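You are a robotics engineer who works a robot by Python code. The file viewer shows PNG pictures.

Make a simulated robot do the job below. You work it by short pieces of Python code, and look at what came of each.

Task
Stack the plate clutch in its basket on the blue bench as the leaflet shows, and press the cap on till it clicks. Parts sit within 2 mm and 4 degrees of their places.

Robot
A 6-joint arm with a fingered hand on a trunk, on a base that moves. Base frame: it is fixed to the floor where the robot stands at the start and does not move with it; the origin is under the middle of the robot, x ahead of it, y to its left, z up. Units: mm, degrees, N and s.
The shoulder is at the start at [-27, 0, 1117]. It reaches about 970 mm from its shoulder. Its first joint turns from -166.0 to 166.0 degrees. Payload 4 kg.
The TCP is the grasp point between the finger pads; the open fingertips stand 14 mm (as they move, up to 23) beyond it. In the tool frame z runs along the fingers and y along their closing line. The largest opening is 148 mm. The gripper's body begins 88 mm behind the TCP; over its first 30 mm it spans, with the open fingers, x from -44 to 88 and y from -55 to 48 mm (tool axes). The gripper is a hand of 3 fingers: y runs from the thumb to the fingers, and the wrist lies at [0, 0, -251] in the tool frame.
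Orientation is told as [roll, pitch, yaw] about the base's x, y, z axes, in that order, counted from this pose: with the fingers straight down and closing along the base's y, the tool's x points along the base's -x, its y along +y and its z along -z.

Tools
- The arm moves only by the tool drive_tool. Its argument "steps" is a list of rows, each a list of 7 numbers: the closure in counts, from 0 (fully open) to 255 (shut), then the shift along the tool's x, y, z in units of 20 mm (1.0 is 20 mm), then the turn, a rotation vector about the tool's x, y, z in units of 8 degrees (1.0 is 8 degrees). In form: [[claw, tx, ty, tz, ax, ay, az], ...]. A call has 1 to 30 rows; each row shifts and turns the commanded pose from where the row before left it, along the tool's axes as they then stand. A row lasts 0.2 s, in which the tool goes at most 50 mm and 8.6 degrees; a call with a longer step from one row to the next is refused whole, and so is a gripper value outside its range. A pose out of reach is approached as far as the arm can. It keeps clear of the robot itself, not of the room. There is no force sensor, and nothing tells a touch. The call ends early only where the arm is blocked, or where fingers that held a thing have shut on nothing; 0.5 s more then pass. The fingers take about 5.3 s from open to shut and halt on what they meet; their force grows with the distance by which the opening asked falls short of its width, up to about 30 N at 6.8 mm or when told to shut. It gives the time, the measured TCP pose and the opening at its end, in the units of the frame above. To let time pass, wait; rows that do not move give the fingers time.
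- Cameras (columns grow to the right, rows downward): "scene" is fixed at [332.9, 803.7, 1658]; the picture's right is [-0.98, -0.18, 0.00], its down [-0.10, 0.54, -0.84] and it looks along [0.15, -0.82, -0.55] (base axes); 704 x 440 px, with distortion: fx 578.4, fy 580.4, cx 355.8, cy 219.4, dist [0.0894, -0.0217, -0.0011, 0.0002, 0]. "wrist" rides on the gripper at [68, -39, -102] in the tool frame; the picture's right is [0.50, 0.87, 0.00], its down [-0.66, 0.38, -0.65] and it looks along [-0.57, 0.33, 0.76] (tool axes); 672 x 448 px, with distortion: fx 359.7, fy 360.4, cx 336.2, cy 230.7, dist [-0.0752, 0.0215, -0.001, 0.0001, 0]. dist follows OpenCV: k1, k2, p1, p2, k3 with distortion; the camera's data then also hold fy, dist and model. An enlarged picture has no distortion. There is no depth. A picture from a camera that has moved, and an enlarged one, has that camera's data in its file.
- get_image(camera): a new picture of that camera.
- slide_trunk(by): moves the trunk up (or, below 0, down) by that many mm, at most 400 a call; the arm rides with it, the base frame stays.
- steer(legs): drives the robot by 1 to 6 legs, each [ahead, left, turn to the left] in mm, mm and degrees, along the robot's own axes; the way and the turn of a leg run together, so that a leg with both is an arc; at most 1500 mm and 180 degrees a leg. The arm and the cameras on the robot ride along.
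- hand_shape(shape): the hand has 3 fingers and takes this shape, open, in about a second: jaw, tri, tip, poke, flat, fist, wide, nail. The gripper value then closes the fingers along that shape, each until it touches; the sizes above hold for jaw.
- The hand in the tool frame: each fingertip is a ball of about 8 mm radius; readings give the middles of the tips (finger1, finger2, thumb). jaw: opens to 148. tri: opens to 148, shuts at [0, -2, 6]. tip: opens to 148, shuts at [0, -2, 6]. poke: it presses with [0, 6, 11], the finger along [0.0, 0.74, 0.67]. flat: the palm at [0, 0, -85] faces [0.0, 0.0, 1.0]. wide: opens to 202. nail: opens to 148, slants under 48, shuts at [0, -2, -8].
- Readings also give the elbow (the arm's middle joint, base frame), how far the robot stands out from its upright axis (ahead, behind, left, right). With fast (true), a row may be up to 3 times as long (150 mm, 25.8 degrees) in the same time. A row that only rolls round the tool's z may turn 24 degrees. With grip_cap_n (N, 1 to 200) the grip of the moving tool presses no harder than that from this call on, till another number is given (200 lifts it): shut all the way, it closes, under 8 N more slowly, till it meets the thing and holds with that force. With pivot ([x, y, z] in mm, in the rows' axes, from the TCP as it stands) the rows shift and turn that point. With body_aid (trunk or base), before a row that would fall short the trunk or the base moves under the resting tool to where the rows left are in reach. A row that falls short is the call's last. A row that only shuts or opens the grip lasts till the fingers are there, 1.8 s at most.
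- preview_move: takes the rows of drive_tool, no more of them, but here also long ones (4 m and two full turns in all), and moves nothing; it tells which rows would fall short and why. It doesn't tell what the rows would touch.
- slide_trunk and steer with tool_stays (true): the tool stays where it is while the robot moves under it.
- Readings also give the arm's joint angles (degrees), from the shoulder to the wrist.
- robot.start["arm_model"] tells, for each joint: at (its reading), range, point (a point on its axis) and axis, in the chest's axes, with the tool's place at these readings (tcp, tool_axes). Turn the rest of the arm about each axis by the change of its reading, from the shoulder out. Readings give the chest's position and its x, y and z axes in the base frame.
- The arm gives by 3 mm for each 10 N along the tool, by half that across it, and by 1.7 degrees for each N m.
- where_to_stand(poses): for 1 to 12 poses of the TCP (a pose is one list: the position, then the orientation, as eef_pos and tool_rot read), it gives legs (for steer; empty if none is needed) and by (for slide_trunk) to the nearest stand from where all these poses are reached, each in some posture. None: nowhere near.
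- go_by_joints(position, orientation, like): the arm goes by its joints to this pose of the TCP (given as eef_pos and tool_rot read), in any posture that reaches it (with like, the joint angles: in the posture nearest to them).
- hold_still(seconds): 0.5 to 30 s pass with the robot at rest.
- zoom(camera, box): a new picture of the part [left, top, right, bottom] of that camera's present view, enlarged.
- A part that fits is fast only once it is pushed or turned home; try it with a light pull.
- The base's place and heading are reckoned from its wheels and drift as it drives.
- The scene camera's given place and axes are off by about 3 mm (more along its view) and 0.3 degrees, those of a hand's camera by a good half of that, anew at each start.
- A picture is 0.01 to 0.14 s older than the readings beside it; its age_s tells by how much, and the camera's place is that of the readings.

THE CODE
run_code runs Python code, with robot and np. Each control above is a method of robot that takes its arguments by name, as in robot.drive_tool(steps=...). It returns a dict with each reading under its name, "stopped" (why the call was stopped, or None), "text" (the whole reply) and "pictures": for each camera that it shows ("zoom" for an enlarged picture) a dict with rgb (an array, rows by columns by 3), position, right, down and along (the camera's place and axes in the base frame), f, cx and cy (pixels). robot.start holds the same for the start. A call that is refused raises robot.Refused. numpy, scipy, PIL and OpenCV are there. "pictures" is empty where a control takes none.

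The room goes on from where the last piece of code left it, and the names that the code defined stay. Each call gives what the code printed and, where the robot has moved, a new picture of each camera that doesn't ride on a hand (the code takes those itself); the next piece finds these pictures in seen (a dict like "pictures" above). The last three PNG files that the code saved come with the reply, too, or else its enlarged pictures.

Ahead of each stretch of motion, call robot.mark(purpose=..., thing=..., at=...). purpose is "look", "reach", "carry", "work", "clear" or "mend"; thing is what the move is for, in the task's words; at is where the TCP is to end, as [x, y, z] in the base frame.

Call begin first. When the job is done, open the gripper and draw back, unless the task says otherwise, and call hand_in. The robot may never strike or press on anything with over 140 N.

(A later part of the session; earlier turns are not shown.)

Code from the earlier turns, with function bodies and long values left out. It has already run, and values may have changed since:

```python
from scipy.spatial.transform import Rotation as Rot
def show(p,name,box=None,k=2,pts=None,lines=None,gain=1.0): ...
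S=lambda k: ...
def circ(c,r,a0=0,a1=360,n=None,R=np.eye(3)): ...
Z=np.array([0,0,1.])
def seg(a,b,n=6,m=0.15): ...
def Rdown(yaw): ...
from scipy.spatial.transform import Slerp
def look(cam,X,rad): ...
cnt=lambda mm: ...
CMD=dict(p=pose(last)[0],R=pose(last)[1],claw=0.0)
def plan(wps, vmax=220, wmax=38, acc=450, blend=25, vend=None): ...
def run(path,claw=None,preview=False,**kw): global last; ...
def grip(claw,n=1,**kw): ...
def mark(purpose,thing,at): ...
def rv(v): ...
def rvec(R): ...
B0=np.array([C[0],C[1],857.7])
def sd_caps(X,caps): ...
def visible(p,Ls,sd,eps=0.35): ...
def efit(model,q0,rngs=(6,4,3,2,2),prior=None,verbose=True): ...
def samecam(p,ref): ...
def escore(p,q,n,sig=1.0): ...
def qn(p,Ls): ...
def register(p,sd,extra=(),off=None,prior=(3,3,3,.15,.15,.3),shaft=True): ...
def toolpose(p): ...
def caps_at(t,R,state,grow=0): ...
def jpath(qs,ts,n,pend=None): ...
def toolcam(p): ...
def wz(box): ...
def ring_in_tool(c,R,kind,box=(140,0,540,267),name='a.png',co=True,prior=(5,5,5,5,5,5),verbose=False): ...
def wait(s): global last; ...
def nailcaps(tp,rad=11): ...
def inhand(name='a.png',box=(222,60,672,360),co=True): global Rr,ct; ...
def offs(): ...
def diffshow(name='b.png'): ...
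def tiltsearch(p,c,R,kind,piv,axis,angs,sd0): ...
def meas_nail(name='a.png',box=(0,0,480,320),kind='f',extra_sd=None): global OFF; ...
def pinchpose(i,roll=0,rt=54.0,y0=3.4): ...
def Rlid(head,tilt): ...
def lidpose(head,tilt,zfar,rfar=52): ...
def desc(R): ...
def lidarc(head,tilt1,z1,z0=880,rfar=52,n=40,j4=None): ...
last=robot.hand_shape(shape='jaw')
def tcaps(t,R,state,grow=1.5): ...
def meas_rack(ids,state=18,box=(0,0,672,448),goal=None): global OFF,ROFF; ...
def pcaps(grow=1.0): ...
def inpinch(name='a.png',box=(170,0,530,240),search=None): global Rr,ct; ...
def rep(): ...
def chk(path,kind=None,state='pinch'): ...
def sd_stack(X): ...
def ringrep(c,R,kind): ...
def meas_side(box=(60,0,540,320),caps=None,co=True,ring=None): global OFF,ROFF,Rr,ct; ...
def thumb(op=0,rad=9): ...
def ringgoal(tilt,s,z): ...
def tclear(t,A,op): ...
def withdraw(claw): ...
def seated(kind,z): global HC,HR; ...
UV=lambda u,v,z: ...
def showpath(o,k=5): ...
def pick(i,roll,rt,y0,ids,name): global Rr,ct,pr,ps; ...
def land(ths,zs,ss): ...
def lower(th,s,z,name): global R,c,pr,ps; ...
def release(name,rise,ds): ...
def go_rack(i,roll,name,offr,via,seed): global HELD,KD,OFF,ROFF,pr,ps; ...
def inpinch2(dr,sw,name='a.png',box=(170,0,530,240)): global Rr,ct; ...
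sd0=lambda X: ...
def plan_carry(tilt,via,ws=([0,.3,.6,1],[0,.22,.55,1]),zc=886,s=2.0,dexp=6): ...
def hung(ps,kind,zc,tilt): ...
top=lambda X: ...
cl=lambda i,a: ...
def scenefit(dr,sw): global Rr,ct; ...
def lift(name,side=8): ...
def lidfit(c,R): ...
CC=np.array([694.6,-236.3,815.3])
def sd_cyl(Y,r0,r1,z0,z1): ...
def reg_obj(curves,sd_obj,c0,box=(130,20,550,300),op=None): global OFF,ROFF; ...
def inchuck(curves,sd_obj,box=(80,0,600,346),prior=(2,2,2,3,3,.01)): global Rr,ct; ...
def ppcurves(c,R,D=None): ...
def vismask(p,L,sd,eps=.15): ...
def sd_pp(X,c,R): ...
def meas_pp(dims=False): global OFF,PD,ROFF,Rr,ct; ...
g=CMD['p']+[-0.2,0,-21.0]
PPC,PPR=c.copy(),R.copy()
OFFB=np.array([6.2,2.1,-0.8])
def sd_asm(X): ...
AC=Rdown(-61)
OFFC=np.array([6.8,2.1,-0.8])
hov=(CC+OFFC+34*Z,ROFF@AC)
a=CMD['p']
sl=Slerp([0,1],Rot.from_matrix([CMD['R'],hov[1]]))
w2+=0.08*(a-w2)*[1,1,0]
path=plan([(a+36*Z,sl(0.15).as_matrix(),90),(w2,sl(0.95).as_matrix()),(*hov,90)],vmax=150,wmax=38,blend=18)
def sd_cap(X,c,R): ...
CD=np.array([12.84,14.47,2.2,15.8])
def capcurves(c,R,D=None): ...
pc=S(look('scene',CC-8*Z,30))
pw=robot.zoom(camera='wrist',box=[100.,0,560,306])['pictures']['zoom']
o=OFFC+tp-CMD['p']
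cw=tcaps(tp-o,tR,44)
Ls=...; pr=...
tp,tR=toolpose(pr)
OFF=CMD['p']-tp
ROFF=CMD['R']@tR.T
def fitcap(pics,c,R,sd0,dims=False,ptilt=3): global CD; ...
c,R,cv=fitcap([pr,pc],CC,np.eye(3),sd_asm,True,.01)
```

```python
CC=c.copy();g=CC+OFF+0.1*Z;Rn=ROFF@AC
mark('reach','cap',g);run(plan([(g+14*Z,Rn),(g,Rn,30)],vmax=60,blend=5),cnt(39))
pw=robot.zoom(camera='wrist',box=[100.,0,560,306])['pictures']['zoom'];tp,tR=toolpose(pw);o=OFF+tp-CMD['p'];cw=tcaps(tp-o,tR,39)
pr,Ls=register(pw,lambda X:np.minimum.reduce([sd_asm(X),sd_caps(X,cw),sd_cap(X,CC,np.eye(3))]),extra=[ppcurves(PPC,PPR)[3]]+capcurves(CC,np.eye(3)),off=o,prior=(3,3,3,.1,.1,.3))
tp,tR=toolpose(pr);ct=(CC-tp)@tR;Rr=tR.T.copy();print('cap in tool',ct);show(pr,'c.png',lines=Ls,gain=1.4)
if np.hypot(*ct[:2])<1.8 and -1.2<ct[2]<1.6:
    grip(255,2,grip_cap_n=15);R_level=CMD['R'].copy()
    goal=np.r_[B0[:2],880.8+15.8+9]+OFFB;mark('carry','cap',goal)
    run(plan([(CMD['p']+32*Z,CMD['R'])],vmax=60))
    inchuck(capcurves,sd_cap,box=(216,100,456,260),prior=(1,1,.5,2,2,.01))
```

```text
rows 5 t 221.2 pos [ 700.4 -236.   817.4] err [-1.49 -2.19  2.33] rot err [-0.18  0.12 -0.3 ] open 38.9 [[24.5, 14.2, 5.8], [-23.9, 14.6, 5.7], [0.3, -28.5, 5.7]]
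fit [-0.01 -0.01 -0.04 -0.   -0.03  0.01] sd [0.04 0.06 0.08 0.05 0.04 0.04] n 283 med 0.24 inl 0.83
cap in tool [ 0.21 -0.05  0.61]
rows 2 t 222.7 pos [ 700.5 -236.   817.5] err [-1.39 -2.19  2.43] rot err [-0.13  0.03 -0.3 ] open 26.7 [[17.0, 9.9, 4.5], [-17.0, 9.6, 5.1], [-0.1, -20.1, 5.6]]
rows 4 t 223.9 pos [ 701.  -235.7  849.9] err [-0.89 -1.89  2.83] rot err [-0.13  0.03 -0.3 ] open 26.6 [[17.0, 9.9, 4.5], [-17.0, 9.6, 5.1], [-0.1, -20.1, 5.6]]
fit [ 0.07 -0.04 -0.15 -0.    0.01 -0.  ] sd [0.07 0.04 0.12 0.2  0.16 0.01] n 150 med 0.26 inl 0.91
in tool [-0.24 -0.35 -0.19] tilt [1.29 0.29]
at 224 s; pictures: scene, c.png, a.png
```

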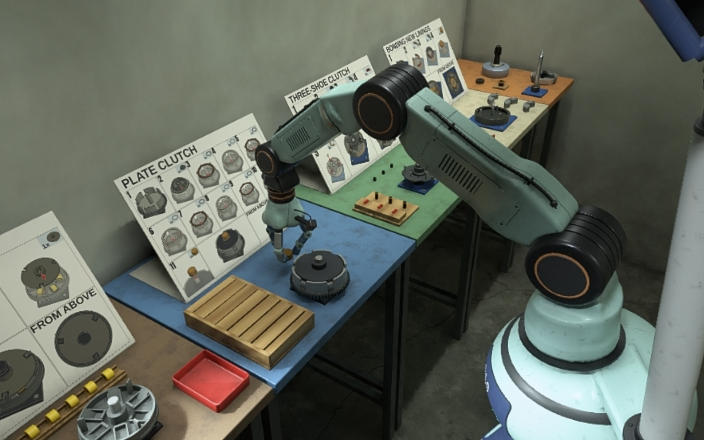

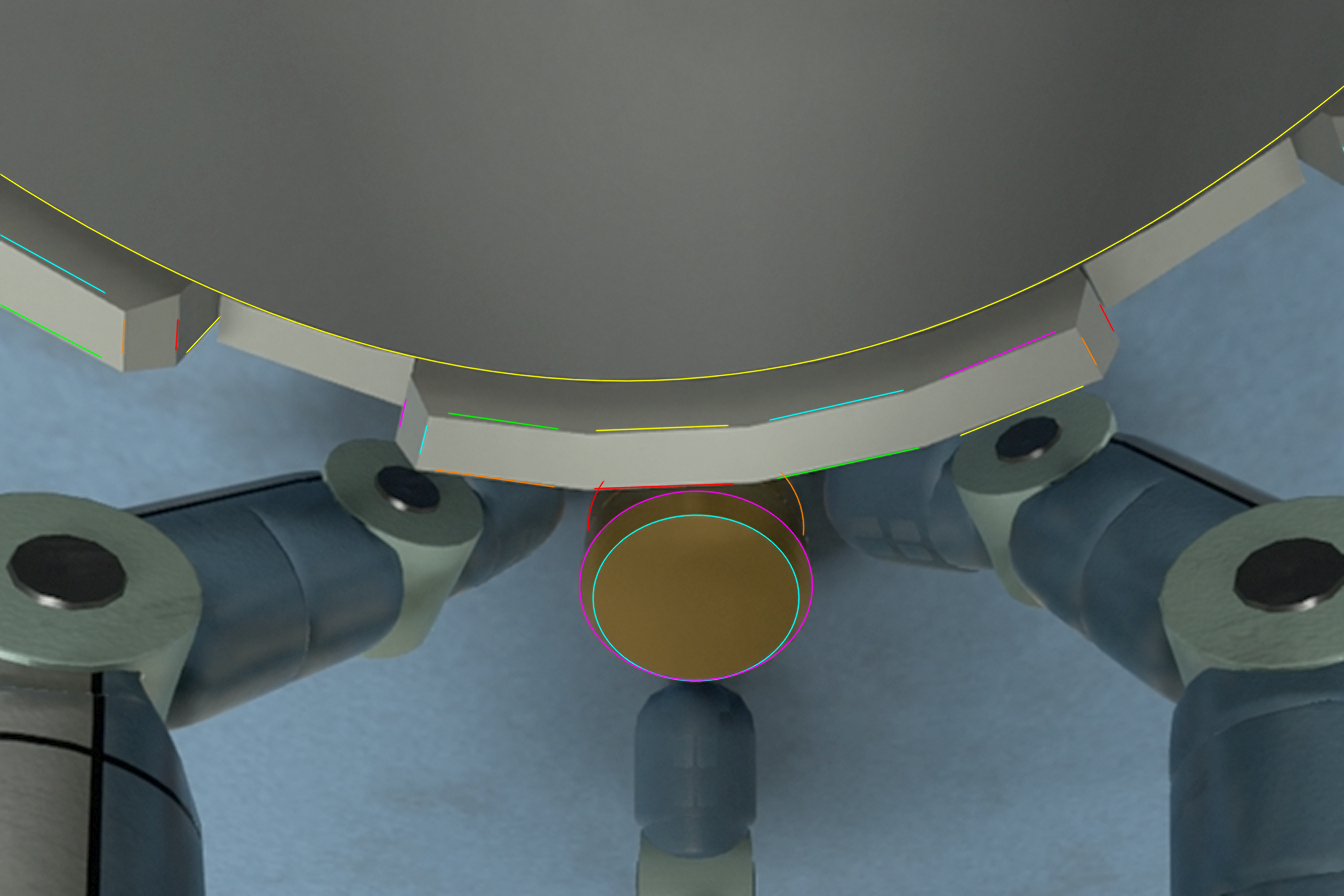

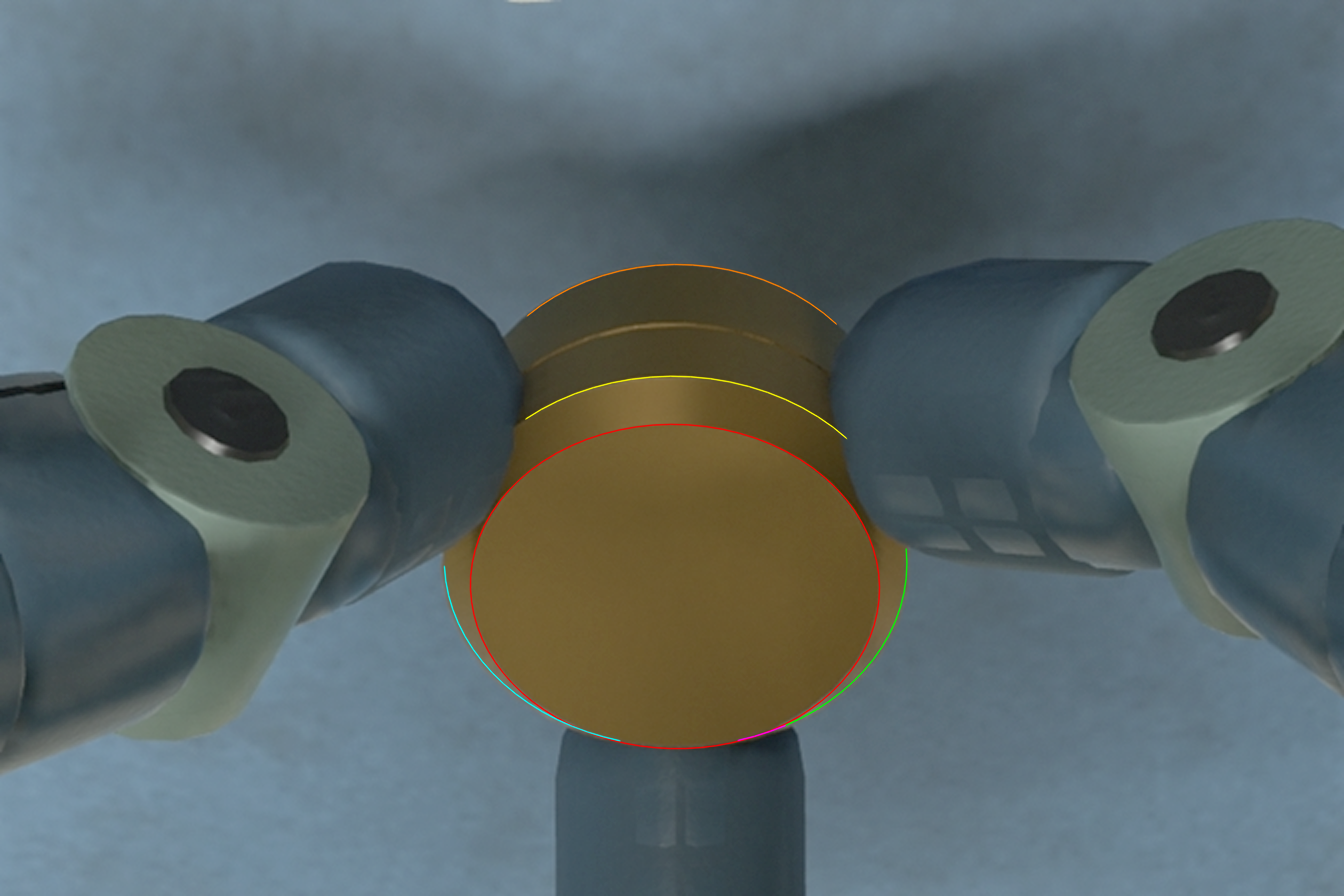

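```python
a=CMD['p'];w1=a+0.06*(goal-a);w1[2]=897;w2=a+0.5*(goal-a);w2[2]=910
path=plan([(w1,CMD['R']),(w2,CMD['R']),(goal,CMD['R'])],vmax=130,acc=300,blend=20)
m=[min(sd_asm(circ(a_-OFFB-16*Z,15)).min(),min((sd_asm(seg(x,y,8,0))-r).min() for x,y,r in caps_at(a_-OFFB,B_,26))) for a_,B_ in path];print(np.round(m));assert min(m)>6
run(path)
def meas_cap(dims=False,dz=0):
    global OFF,ROFF,ct,Rr
    pw=robot.zoom(camera='wrist',box=[80.,0,600,346])['pictures']['zoom'];pz=robot.zoom(camera='wrist',box=[236.,115,436,248])['pictures']['zoom'];ps=S(look('scene',B0+25*Z,30));tp,tR=toolpose(pw)
    mk=lambda tp,tR:(lambda X,cw=tcaps(tp,tR,max(0,2*np.hypot(*np.array(last['fingertips'])[:,:2].T).mean()-16)):np.minimum(sd_caps(X,cw),sd_asm(X)))
    o=WOFFB;sd0=mk(tp-o,tR);c=tp-o+tR@ct+dz*Z;R=tR@Rr
    pr,Ls=register(pw,lambda X:np.minimum(sd0(X),sd_cap(X,c,R)-1),extra=ppcurves(PPC,PPR)[:4],off=o,prior=(3,3,3,.15,.15,.3))
    tp2,tR2=toolpose(pr);OFF=CMD['p']-tp2;ROFF=CMD['R']@tR2.T;sd0=mk(tp2,tR2);c=tp2+tR2@ct+dz*Z;R=tR2@Rr;print('OFF',OFF,rvec(ROFF),'woff',tp-tp2)
    pz=samecam(pz,pr);best=(-1,)
    for d in np.arange(-3,6.1,0.3):
        s_=sum(escore(p,*qn(p,[L+d*Z for L in Lp]),1.5) for p,Lp in[(p,[L for _,L in visible(p,capcurves(c,R),lambda X:np.minimum(sd0(X),sd_cap(X,c,R)),.15)]) for p in(pz,ps)]) if d==-3 else None
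        break
    LL=[(p,[L for _,L in visible(p,capcurves(c,R),lambda X:np.minimum(sd0(X),sd_cap(X,c,R)),.15)]) for p in(pz,ps)]
    d=max(np.arange(-3,6.1,0.3),key=lambda d:sum(escore(p,*qn(p,[L+d*Z for L in Lp]),2.0) for p,Lp in LL if Lp));c=c+d*Z
    c,R,cv=fitcap([pz,ps],c,R,sd0,dims);b=c-CD[3]*R[:,2]
    print('cap top',c-[*B0[:2],0],'tilt',57.3*R[:2,2],'mouth',(b-B0)[:2],'gap to boss %.2f'%(b[2]-PPC[2]),CD)
    ct=(c-tp2)@tR2;Rr=tR2.T@R;print('in tool',ct)
    show(pz,'a.png',lines=[L for p,L in cv if p is pz]+Ls,gain=1.5);show(ps,'b.png',box=[212,120,492,300],k=5,gain=1.5)
    return c,R
WOFFB=OFFB+toolpose(robot.get_image(camera='wrist')['pictures']['wrist'])[0]-CMD['p']
c,R=meas_cap(True)
```

```text
[14. 16. 20. 31. 22. 11.  9.  9.]
rows 8 t 225.9 pos [ 609.  -186.   908.6] err [-1.4   0.06  3.8 ] rot err [-0.18  0.12 -0.3 ] open 26.6 [[17.0, 9.9, 4.5], [-17.0, 9.6, 5.1], [-0.1, -20.1, 5.6]]
fit [ 0.06 -0.05 -0.03  0.05  0.07  0.02] sd [0.03 0.03 0.09 0.1  0.09 0.05] n 451 med 0.29 inl 0.82
OFF [ 5.98  1.28 -1.58] [0.41 0.11 0.58] woff [3.39 2.59 2.21]
fit [-0.01  0.    0.    0.07  0.01  0.    0.   -0.01 -0.01] sd [0.08 0.06 0.13 0.19 0.18 0.03 0.04 0.04 0.11] n 207 med 0.23 inl 0.95
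cap top [ -0.13   0.55 906.75] tilt [-0.12 -0.75] mouth [-0.1   0.76] gap to boss 19.87 [12.88 14.88  2.02 15.64]
in tool [-0.07 -0.44 -0.38]
at 226 s; pictures: scene, a.png, b.png
```

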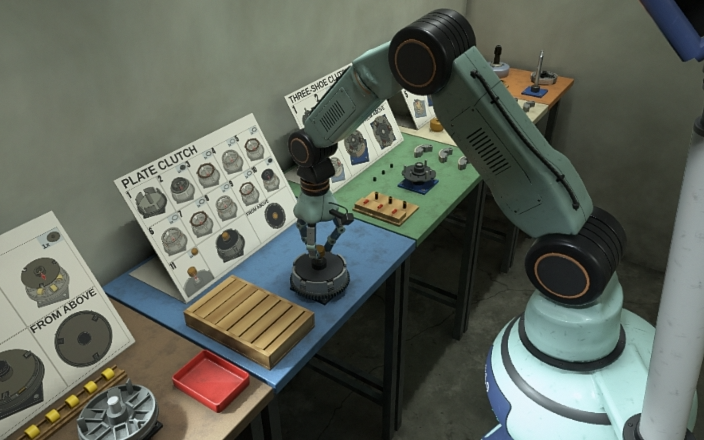

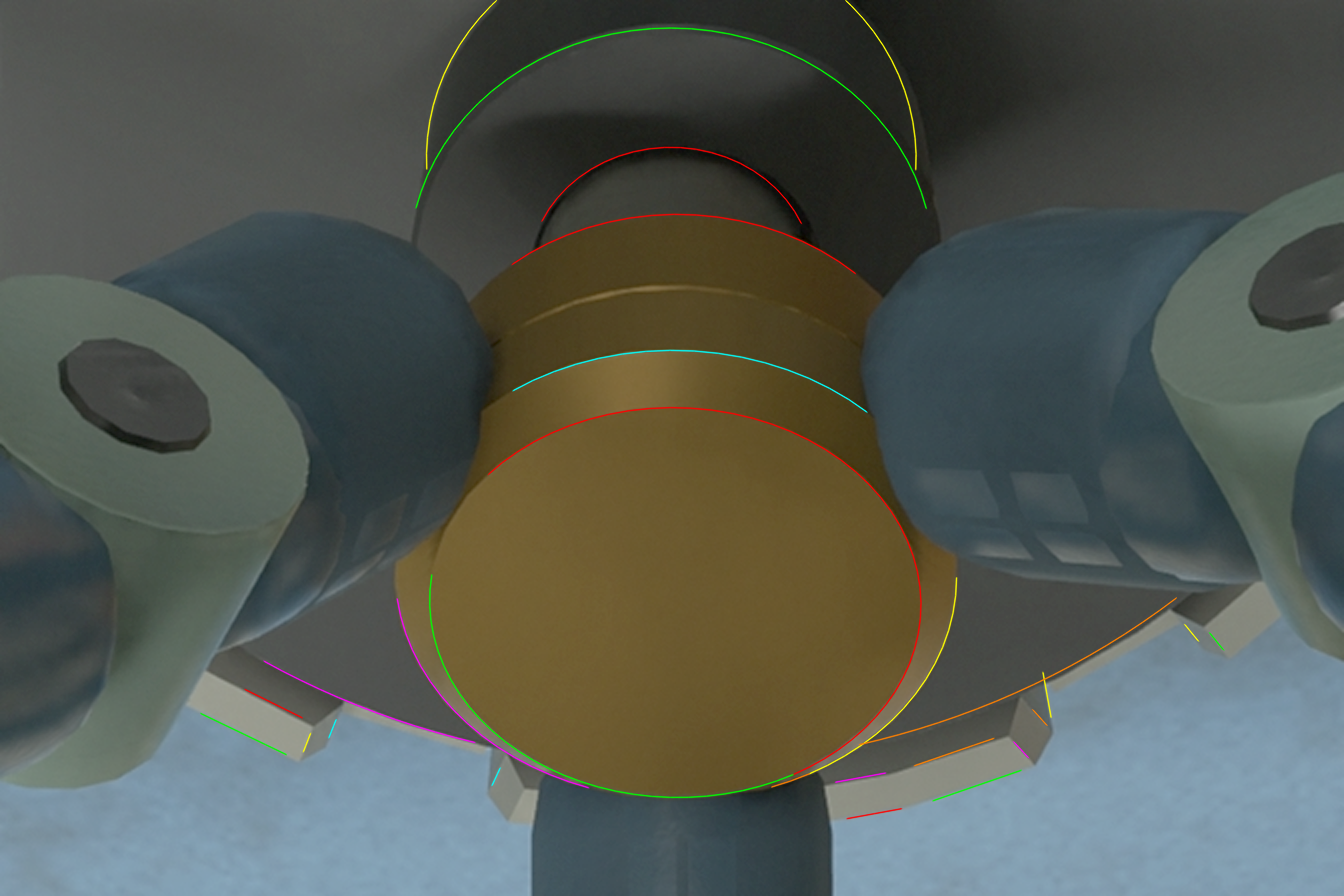

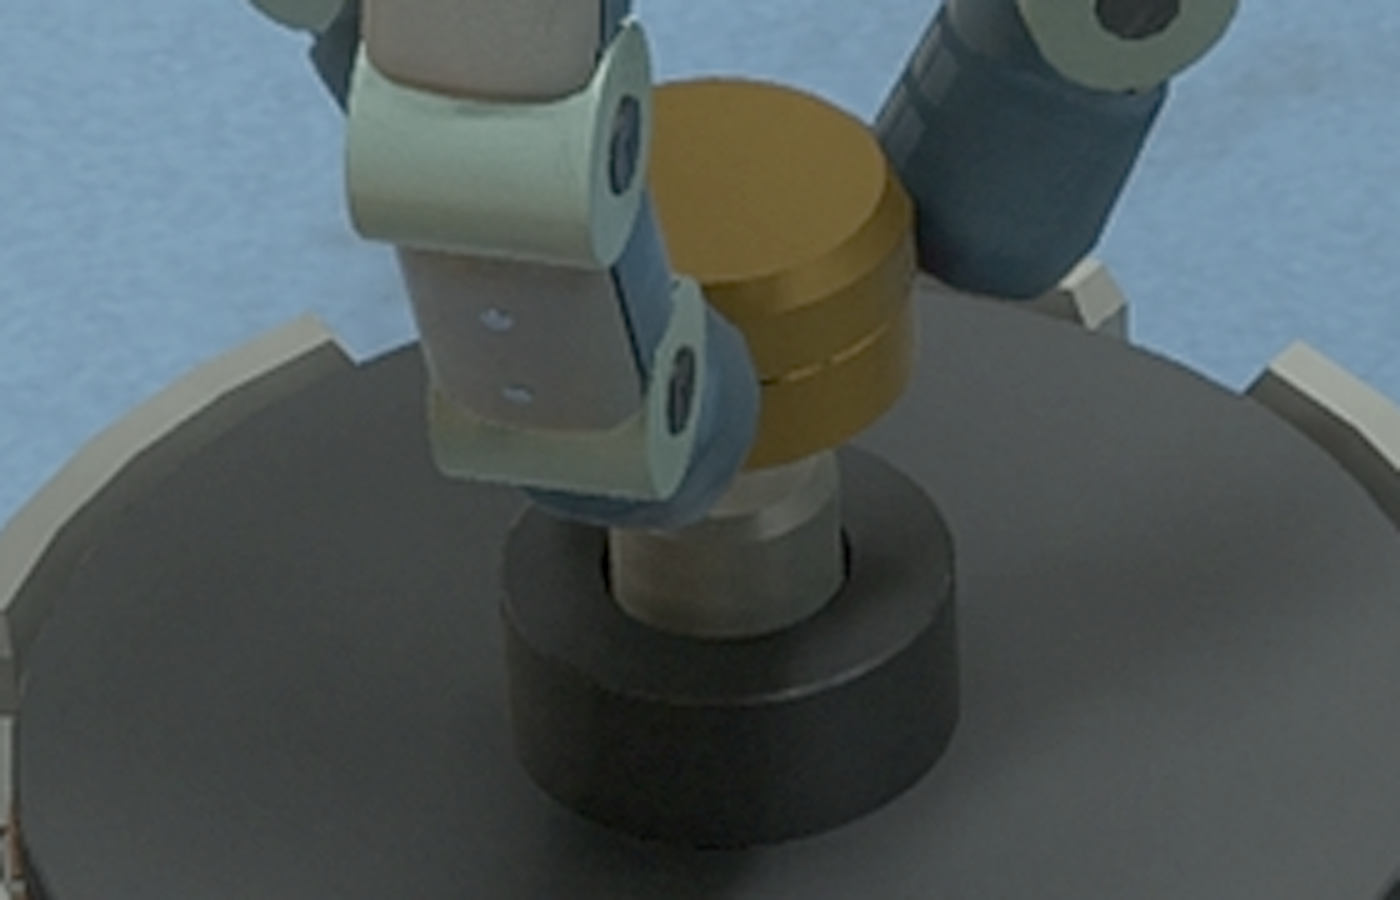

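```python
WOFFB=np.array([3.2,2.7,1.5]);a=CMD['p']+[0.1,-0.65,0];Rn=rv([-0.4,0,0])@CMD['R'];z_free=OFF[2]
mark('work','cap',a-20*Z)
run(plan([(a-6*Z,Rn),(a-20*Z,Rn,12)],vmax=18,blend=2))
c,R=meas_cap()
```

```text
rows 8 t 227.8 pos [ 610.6 -187.7  890.6] err [ 0.1  -0.99  5.8 ] rot err [-0.18  0.01 -0.2 ] open 26.8 [[17.0, 9.9, 4.5], [-17.0, 9.6, 5.1], [-0.1, -20.1, 5.6]]
fit [ 0.01 -0.01 -0.01  0.05  0.03  0.  ] sd [0.03 0.03 0.08 0.09 0.08 0.05] n 419 med 0.29 inl 0.74
OFF [ 5.66  1.71 -4.  ] [0.49 0.21 0.55] woff [2.94 2.91 0.91]
fit [ 0.01 -0.01 -0.03  0.01  0.01  0.    0.   -0.    0.  ] sd [0.04 0.03 0.07 0.14 0.12 0.   0.   0.   0.  ] n 222 med 0.22 inl 0.97
cap top [  0.32  -0.34 889.8 ] tilt [-0.02  0.04] mouth [ 0.32 -0.35] gap to boss 2.92 [12.88 14.88  2.02 15.64]
in tool [ 0.08 -0.32 -1.01]
at 228 s; pictures: scene, a.png, b.png
```

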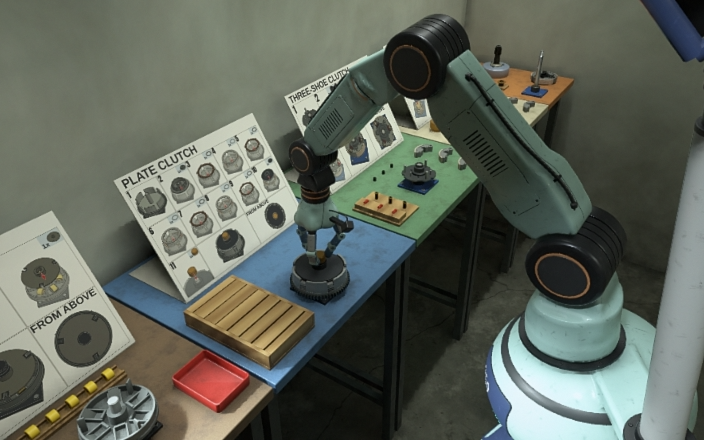

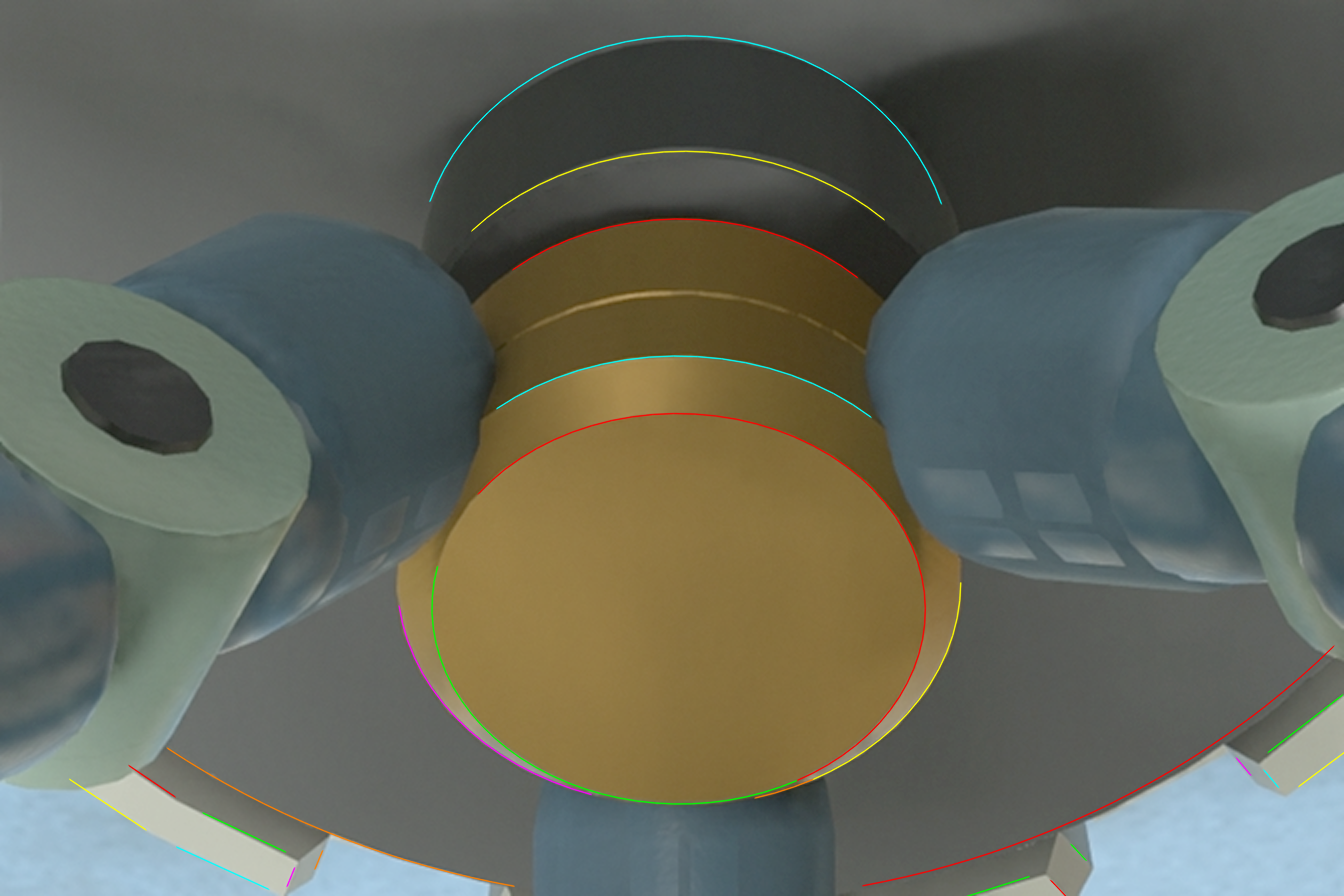

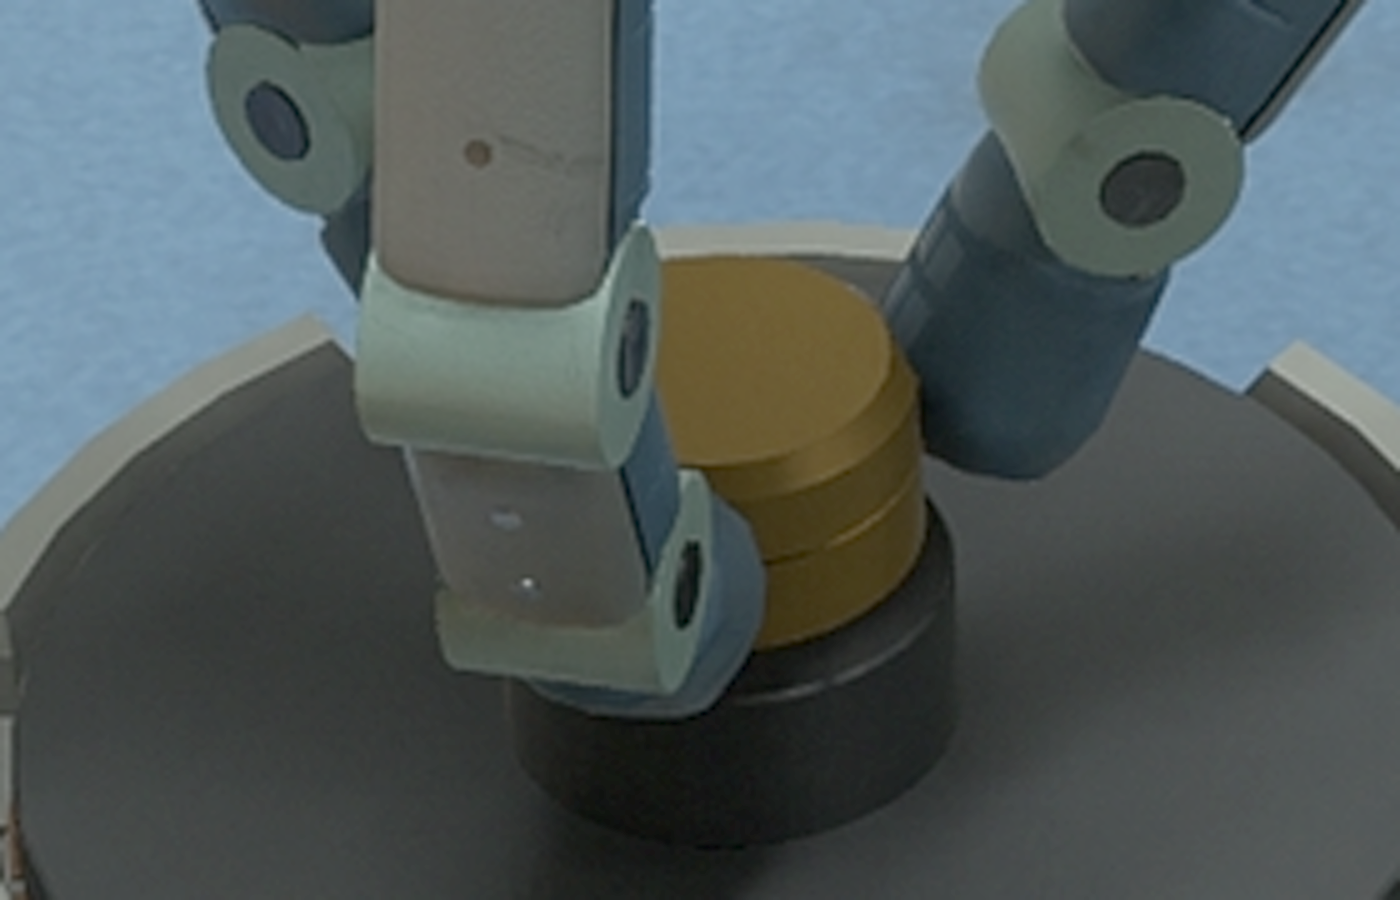

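```python
g=CMD['p']+[-0.2,0.2,-8];mark('work','cap',np.r_[g[:2],886])
run([(CMD['p'],CMD['R'])]+plan([(g,CMD['R'])],vmax=8),255,grip_cap_n=26)
c,R=meas_cap()
```

```text
rows 7 t 229.4 pos [ 609.3 -186.3  887.4] err [-1.    0.21 10.6 ] rot err [-0.48 -0.28 -0.3 ] open 28.3 [[17.3, 9.5, 3.9], [-16.0, 10.2, 5.1], [-0.3, -20.1, 3.6]]
fit [ 0.02 -0.01  0.    0.08  0.05  0.  ] sd [0.03 0.03 0.07 0.09 0.08 0.05] n 422 med 0.30 inl 0.79
OFF [ 5.87  1.58 -9.42] [0.52 0.41 0.56] woff [3.28 3.01 1.99]
fit [ 0.   -0.   -0.01  0.03 -0.01  0.    0.   -0.    0.  ] sd [0.04 0.03 0.07 0.14 0.12 0.   0.   0.   0.  ] n 229 med 0.23 inl 0.97
cap top [  0.02   0.04 888.78] tilt [-0.02  0.11] mouth [0.03 0.01] gap to boss 1.90 [12.88 14.88  2.02 15.64]
in tool [ 0.02 -0.18 -2.56]
at 229 s; pictures: scene, a.png, b.png
```

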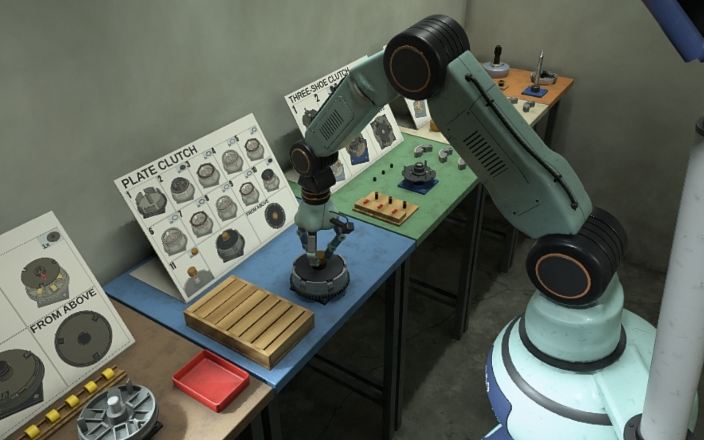

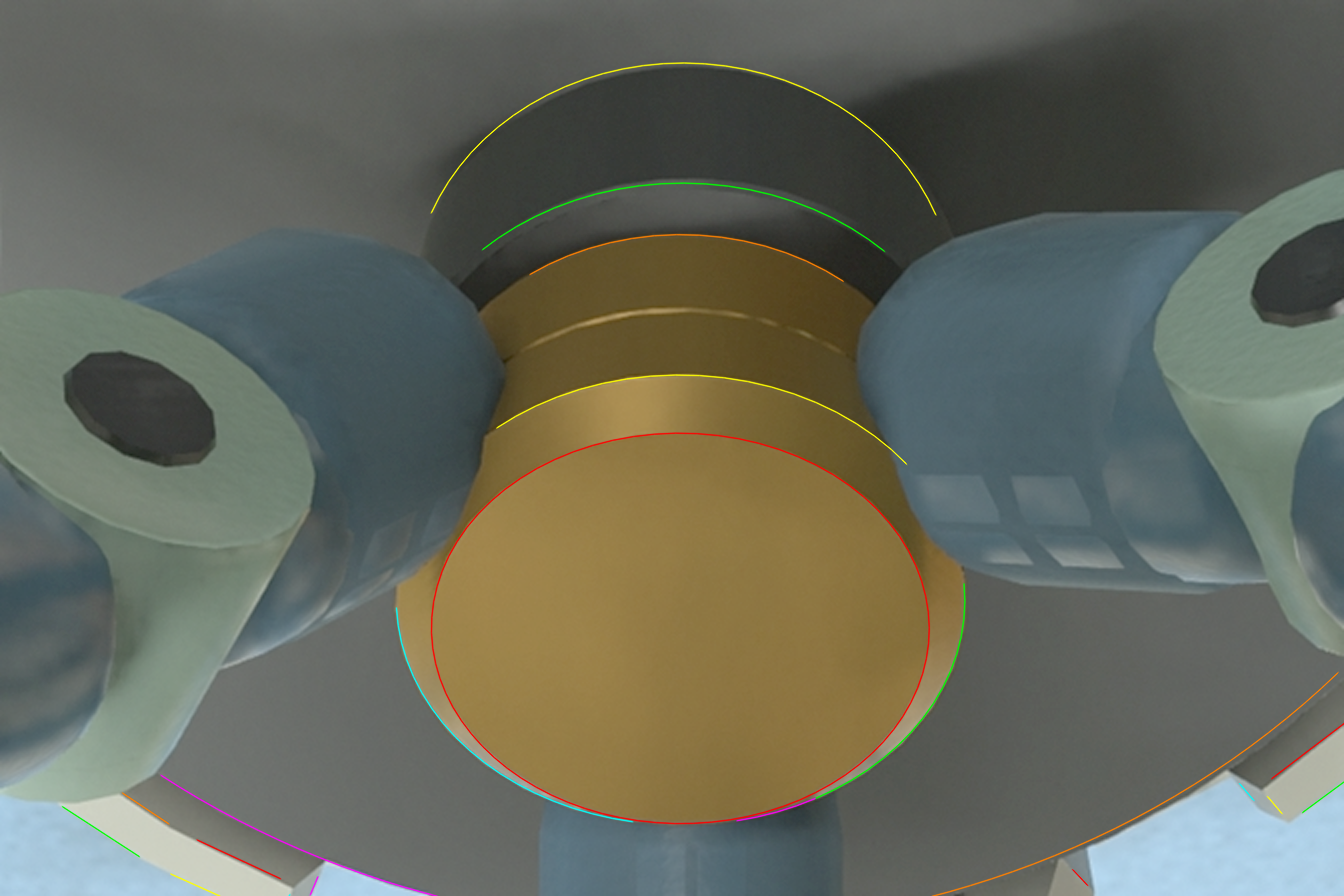

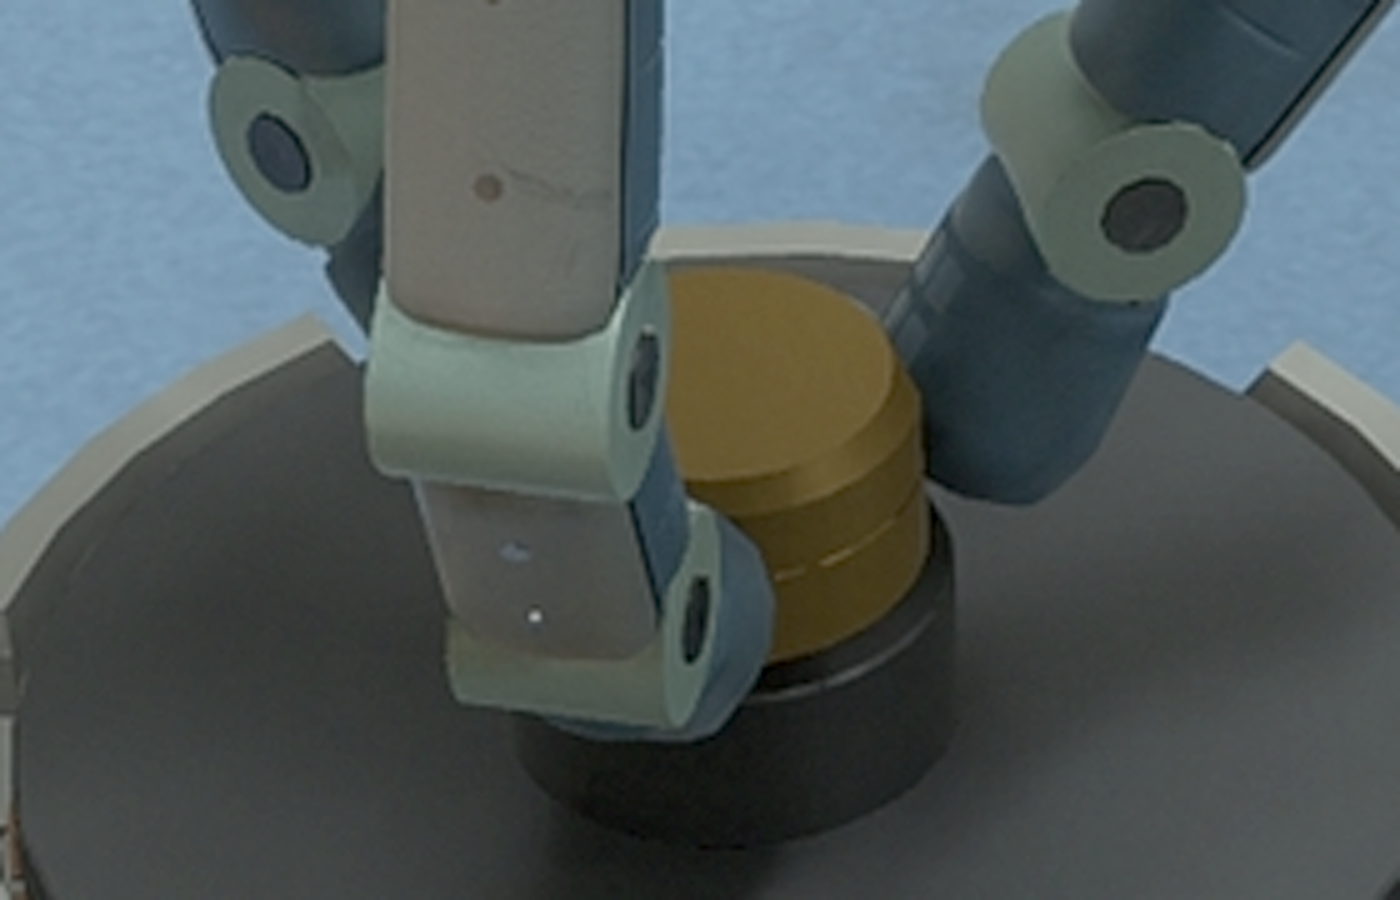

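```python
g=CMD['p']-4.5*Z;mark('work','cap',np.r_[g[:2],886])
run(plan([(g,CMD['R'])],vmax=8))
c,R=meas_cap()
```

```text
rows 3 t 230.2 pos [ 610.  -186.5  887.1] err [-0.3   0.01 14.8 ] rot err [-0.43 -0.36 -0.3 ] open 28.5 [[17.3, 9.5, 3.9], [-16.0, 10.2, 5.1], [-0.3, -20.1, 3.6]]
fit [ 0.01 -0.02  0.01  0.06  0.03  0.01] sd [0.03 0.03 0.07 0.09 0.08 0.05] n 426 med 0.30 inl 0.80
OFF [  5.86   1.43 -13.19] [0.67 0.52 0.53] woff [3.12 2.94 2.27]
fit [ 0.01 -0.01 -0.02  0.03  0.01  0.    0.    0.    0.  ] sd [0.04 0.03 0.06 0.13 0.11 0.   0.   0.   0.  ] n 236 med 0.20 inl 0.96
cap top [ -0.01   0.08 888.78] tilt [-0.03  0.13] mouth [0.   0.05] gap to boss 1.90 [12.88 14.88  2.02 15.64]
in tool [-0.08 -0.27 -3.29]
at 230 s; pictures: scene, a.png, b.png
```

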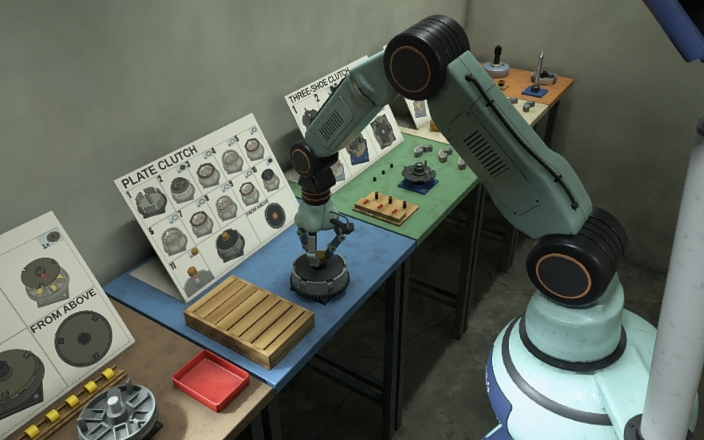

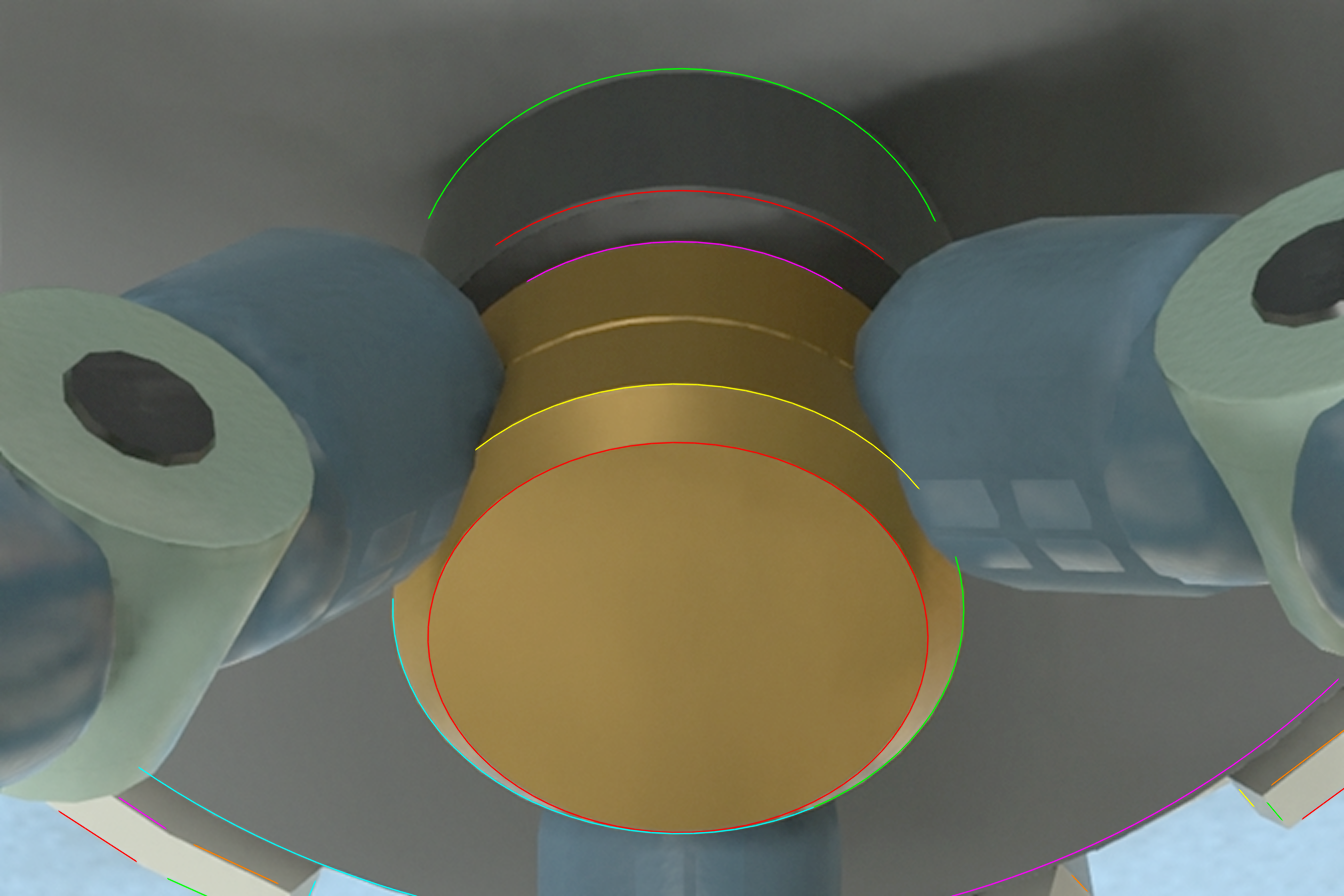

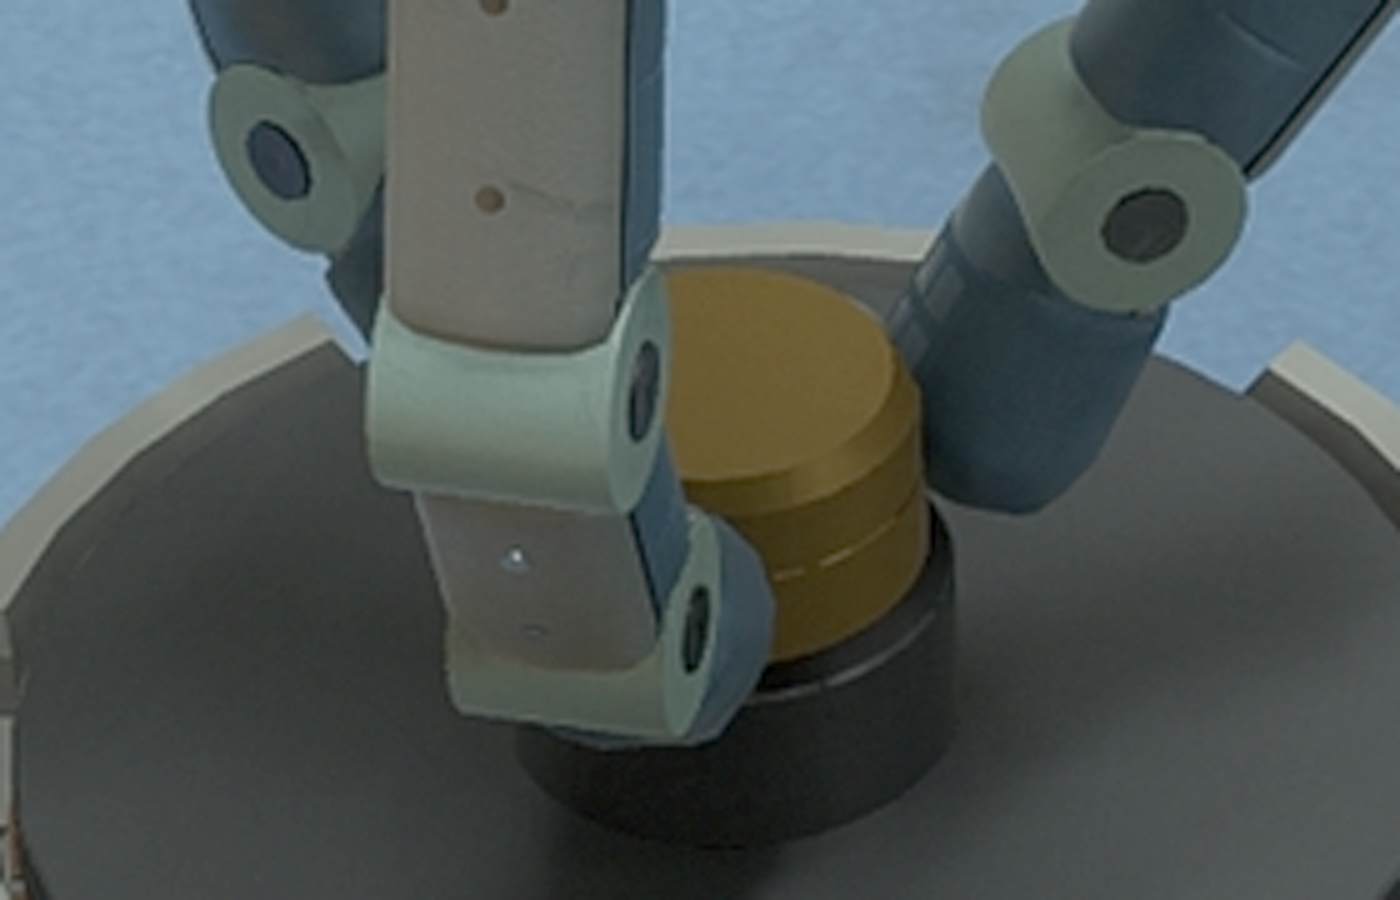

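```python
p=CMD['p']+17.5*Z
mark('work','cap',p)
run(plan([(p,CMD['R'],15)]),255)
c,R=meas_cap(dz=-3)
```

```text
rows 6 t 231.6 pos [ 610.1 -186.4  889.7] err [-0.2   0.11 -0.1 ] rot err [-0.18  0.01 -0.3 ] open 27.8 [[17.5, 9.5, 5.1], [-16.5, 9.6, 4.7], [-0.3, -20.1, 3.6]]
fit [ 0.01 -0.02  0.    0.06  0.05  0.01] sd [0.03 0.03 0.08 0.09 0.08 0.05] n 412 med 0.26 inl 0.75
OFF [5.93 1.41 1.87] [0.36 0.11 0.54] woff [3.14 4.67 0.92]
fit [-0.    0.    0.   -0.01  0.01  0.    0.   -0.    0.  ] sd [0.04 0.03 0.07 0.14 0.12 0.   0.   0.   0.  ] n 215 med 0.01 inl 0.97
cap top [  0.04   0.04 888.8 ] tilt [-0.04  0.07] mouth [0.05 0.03] gap to boss 1.92 [12.88 14.88  2.02 15.64]
in tool [-0.13 -0.21 -0.87]
at 232 s; pictures: scene, a.png, b.png
```

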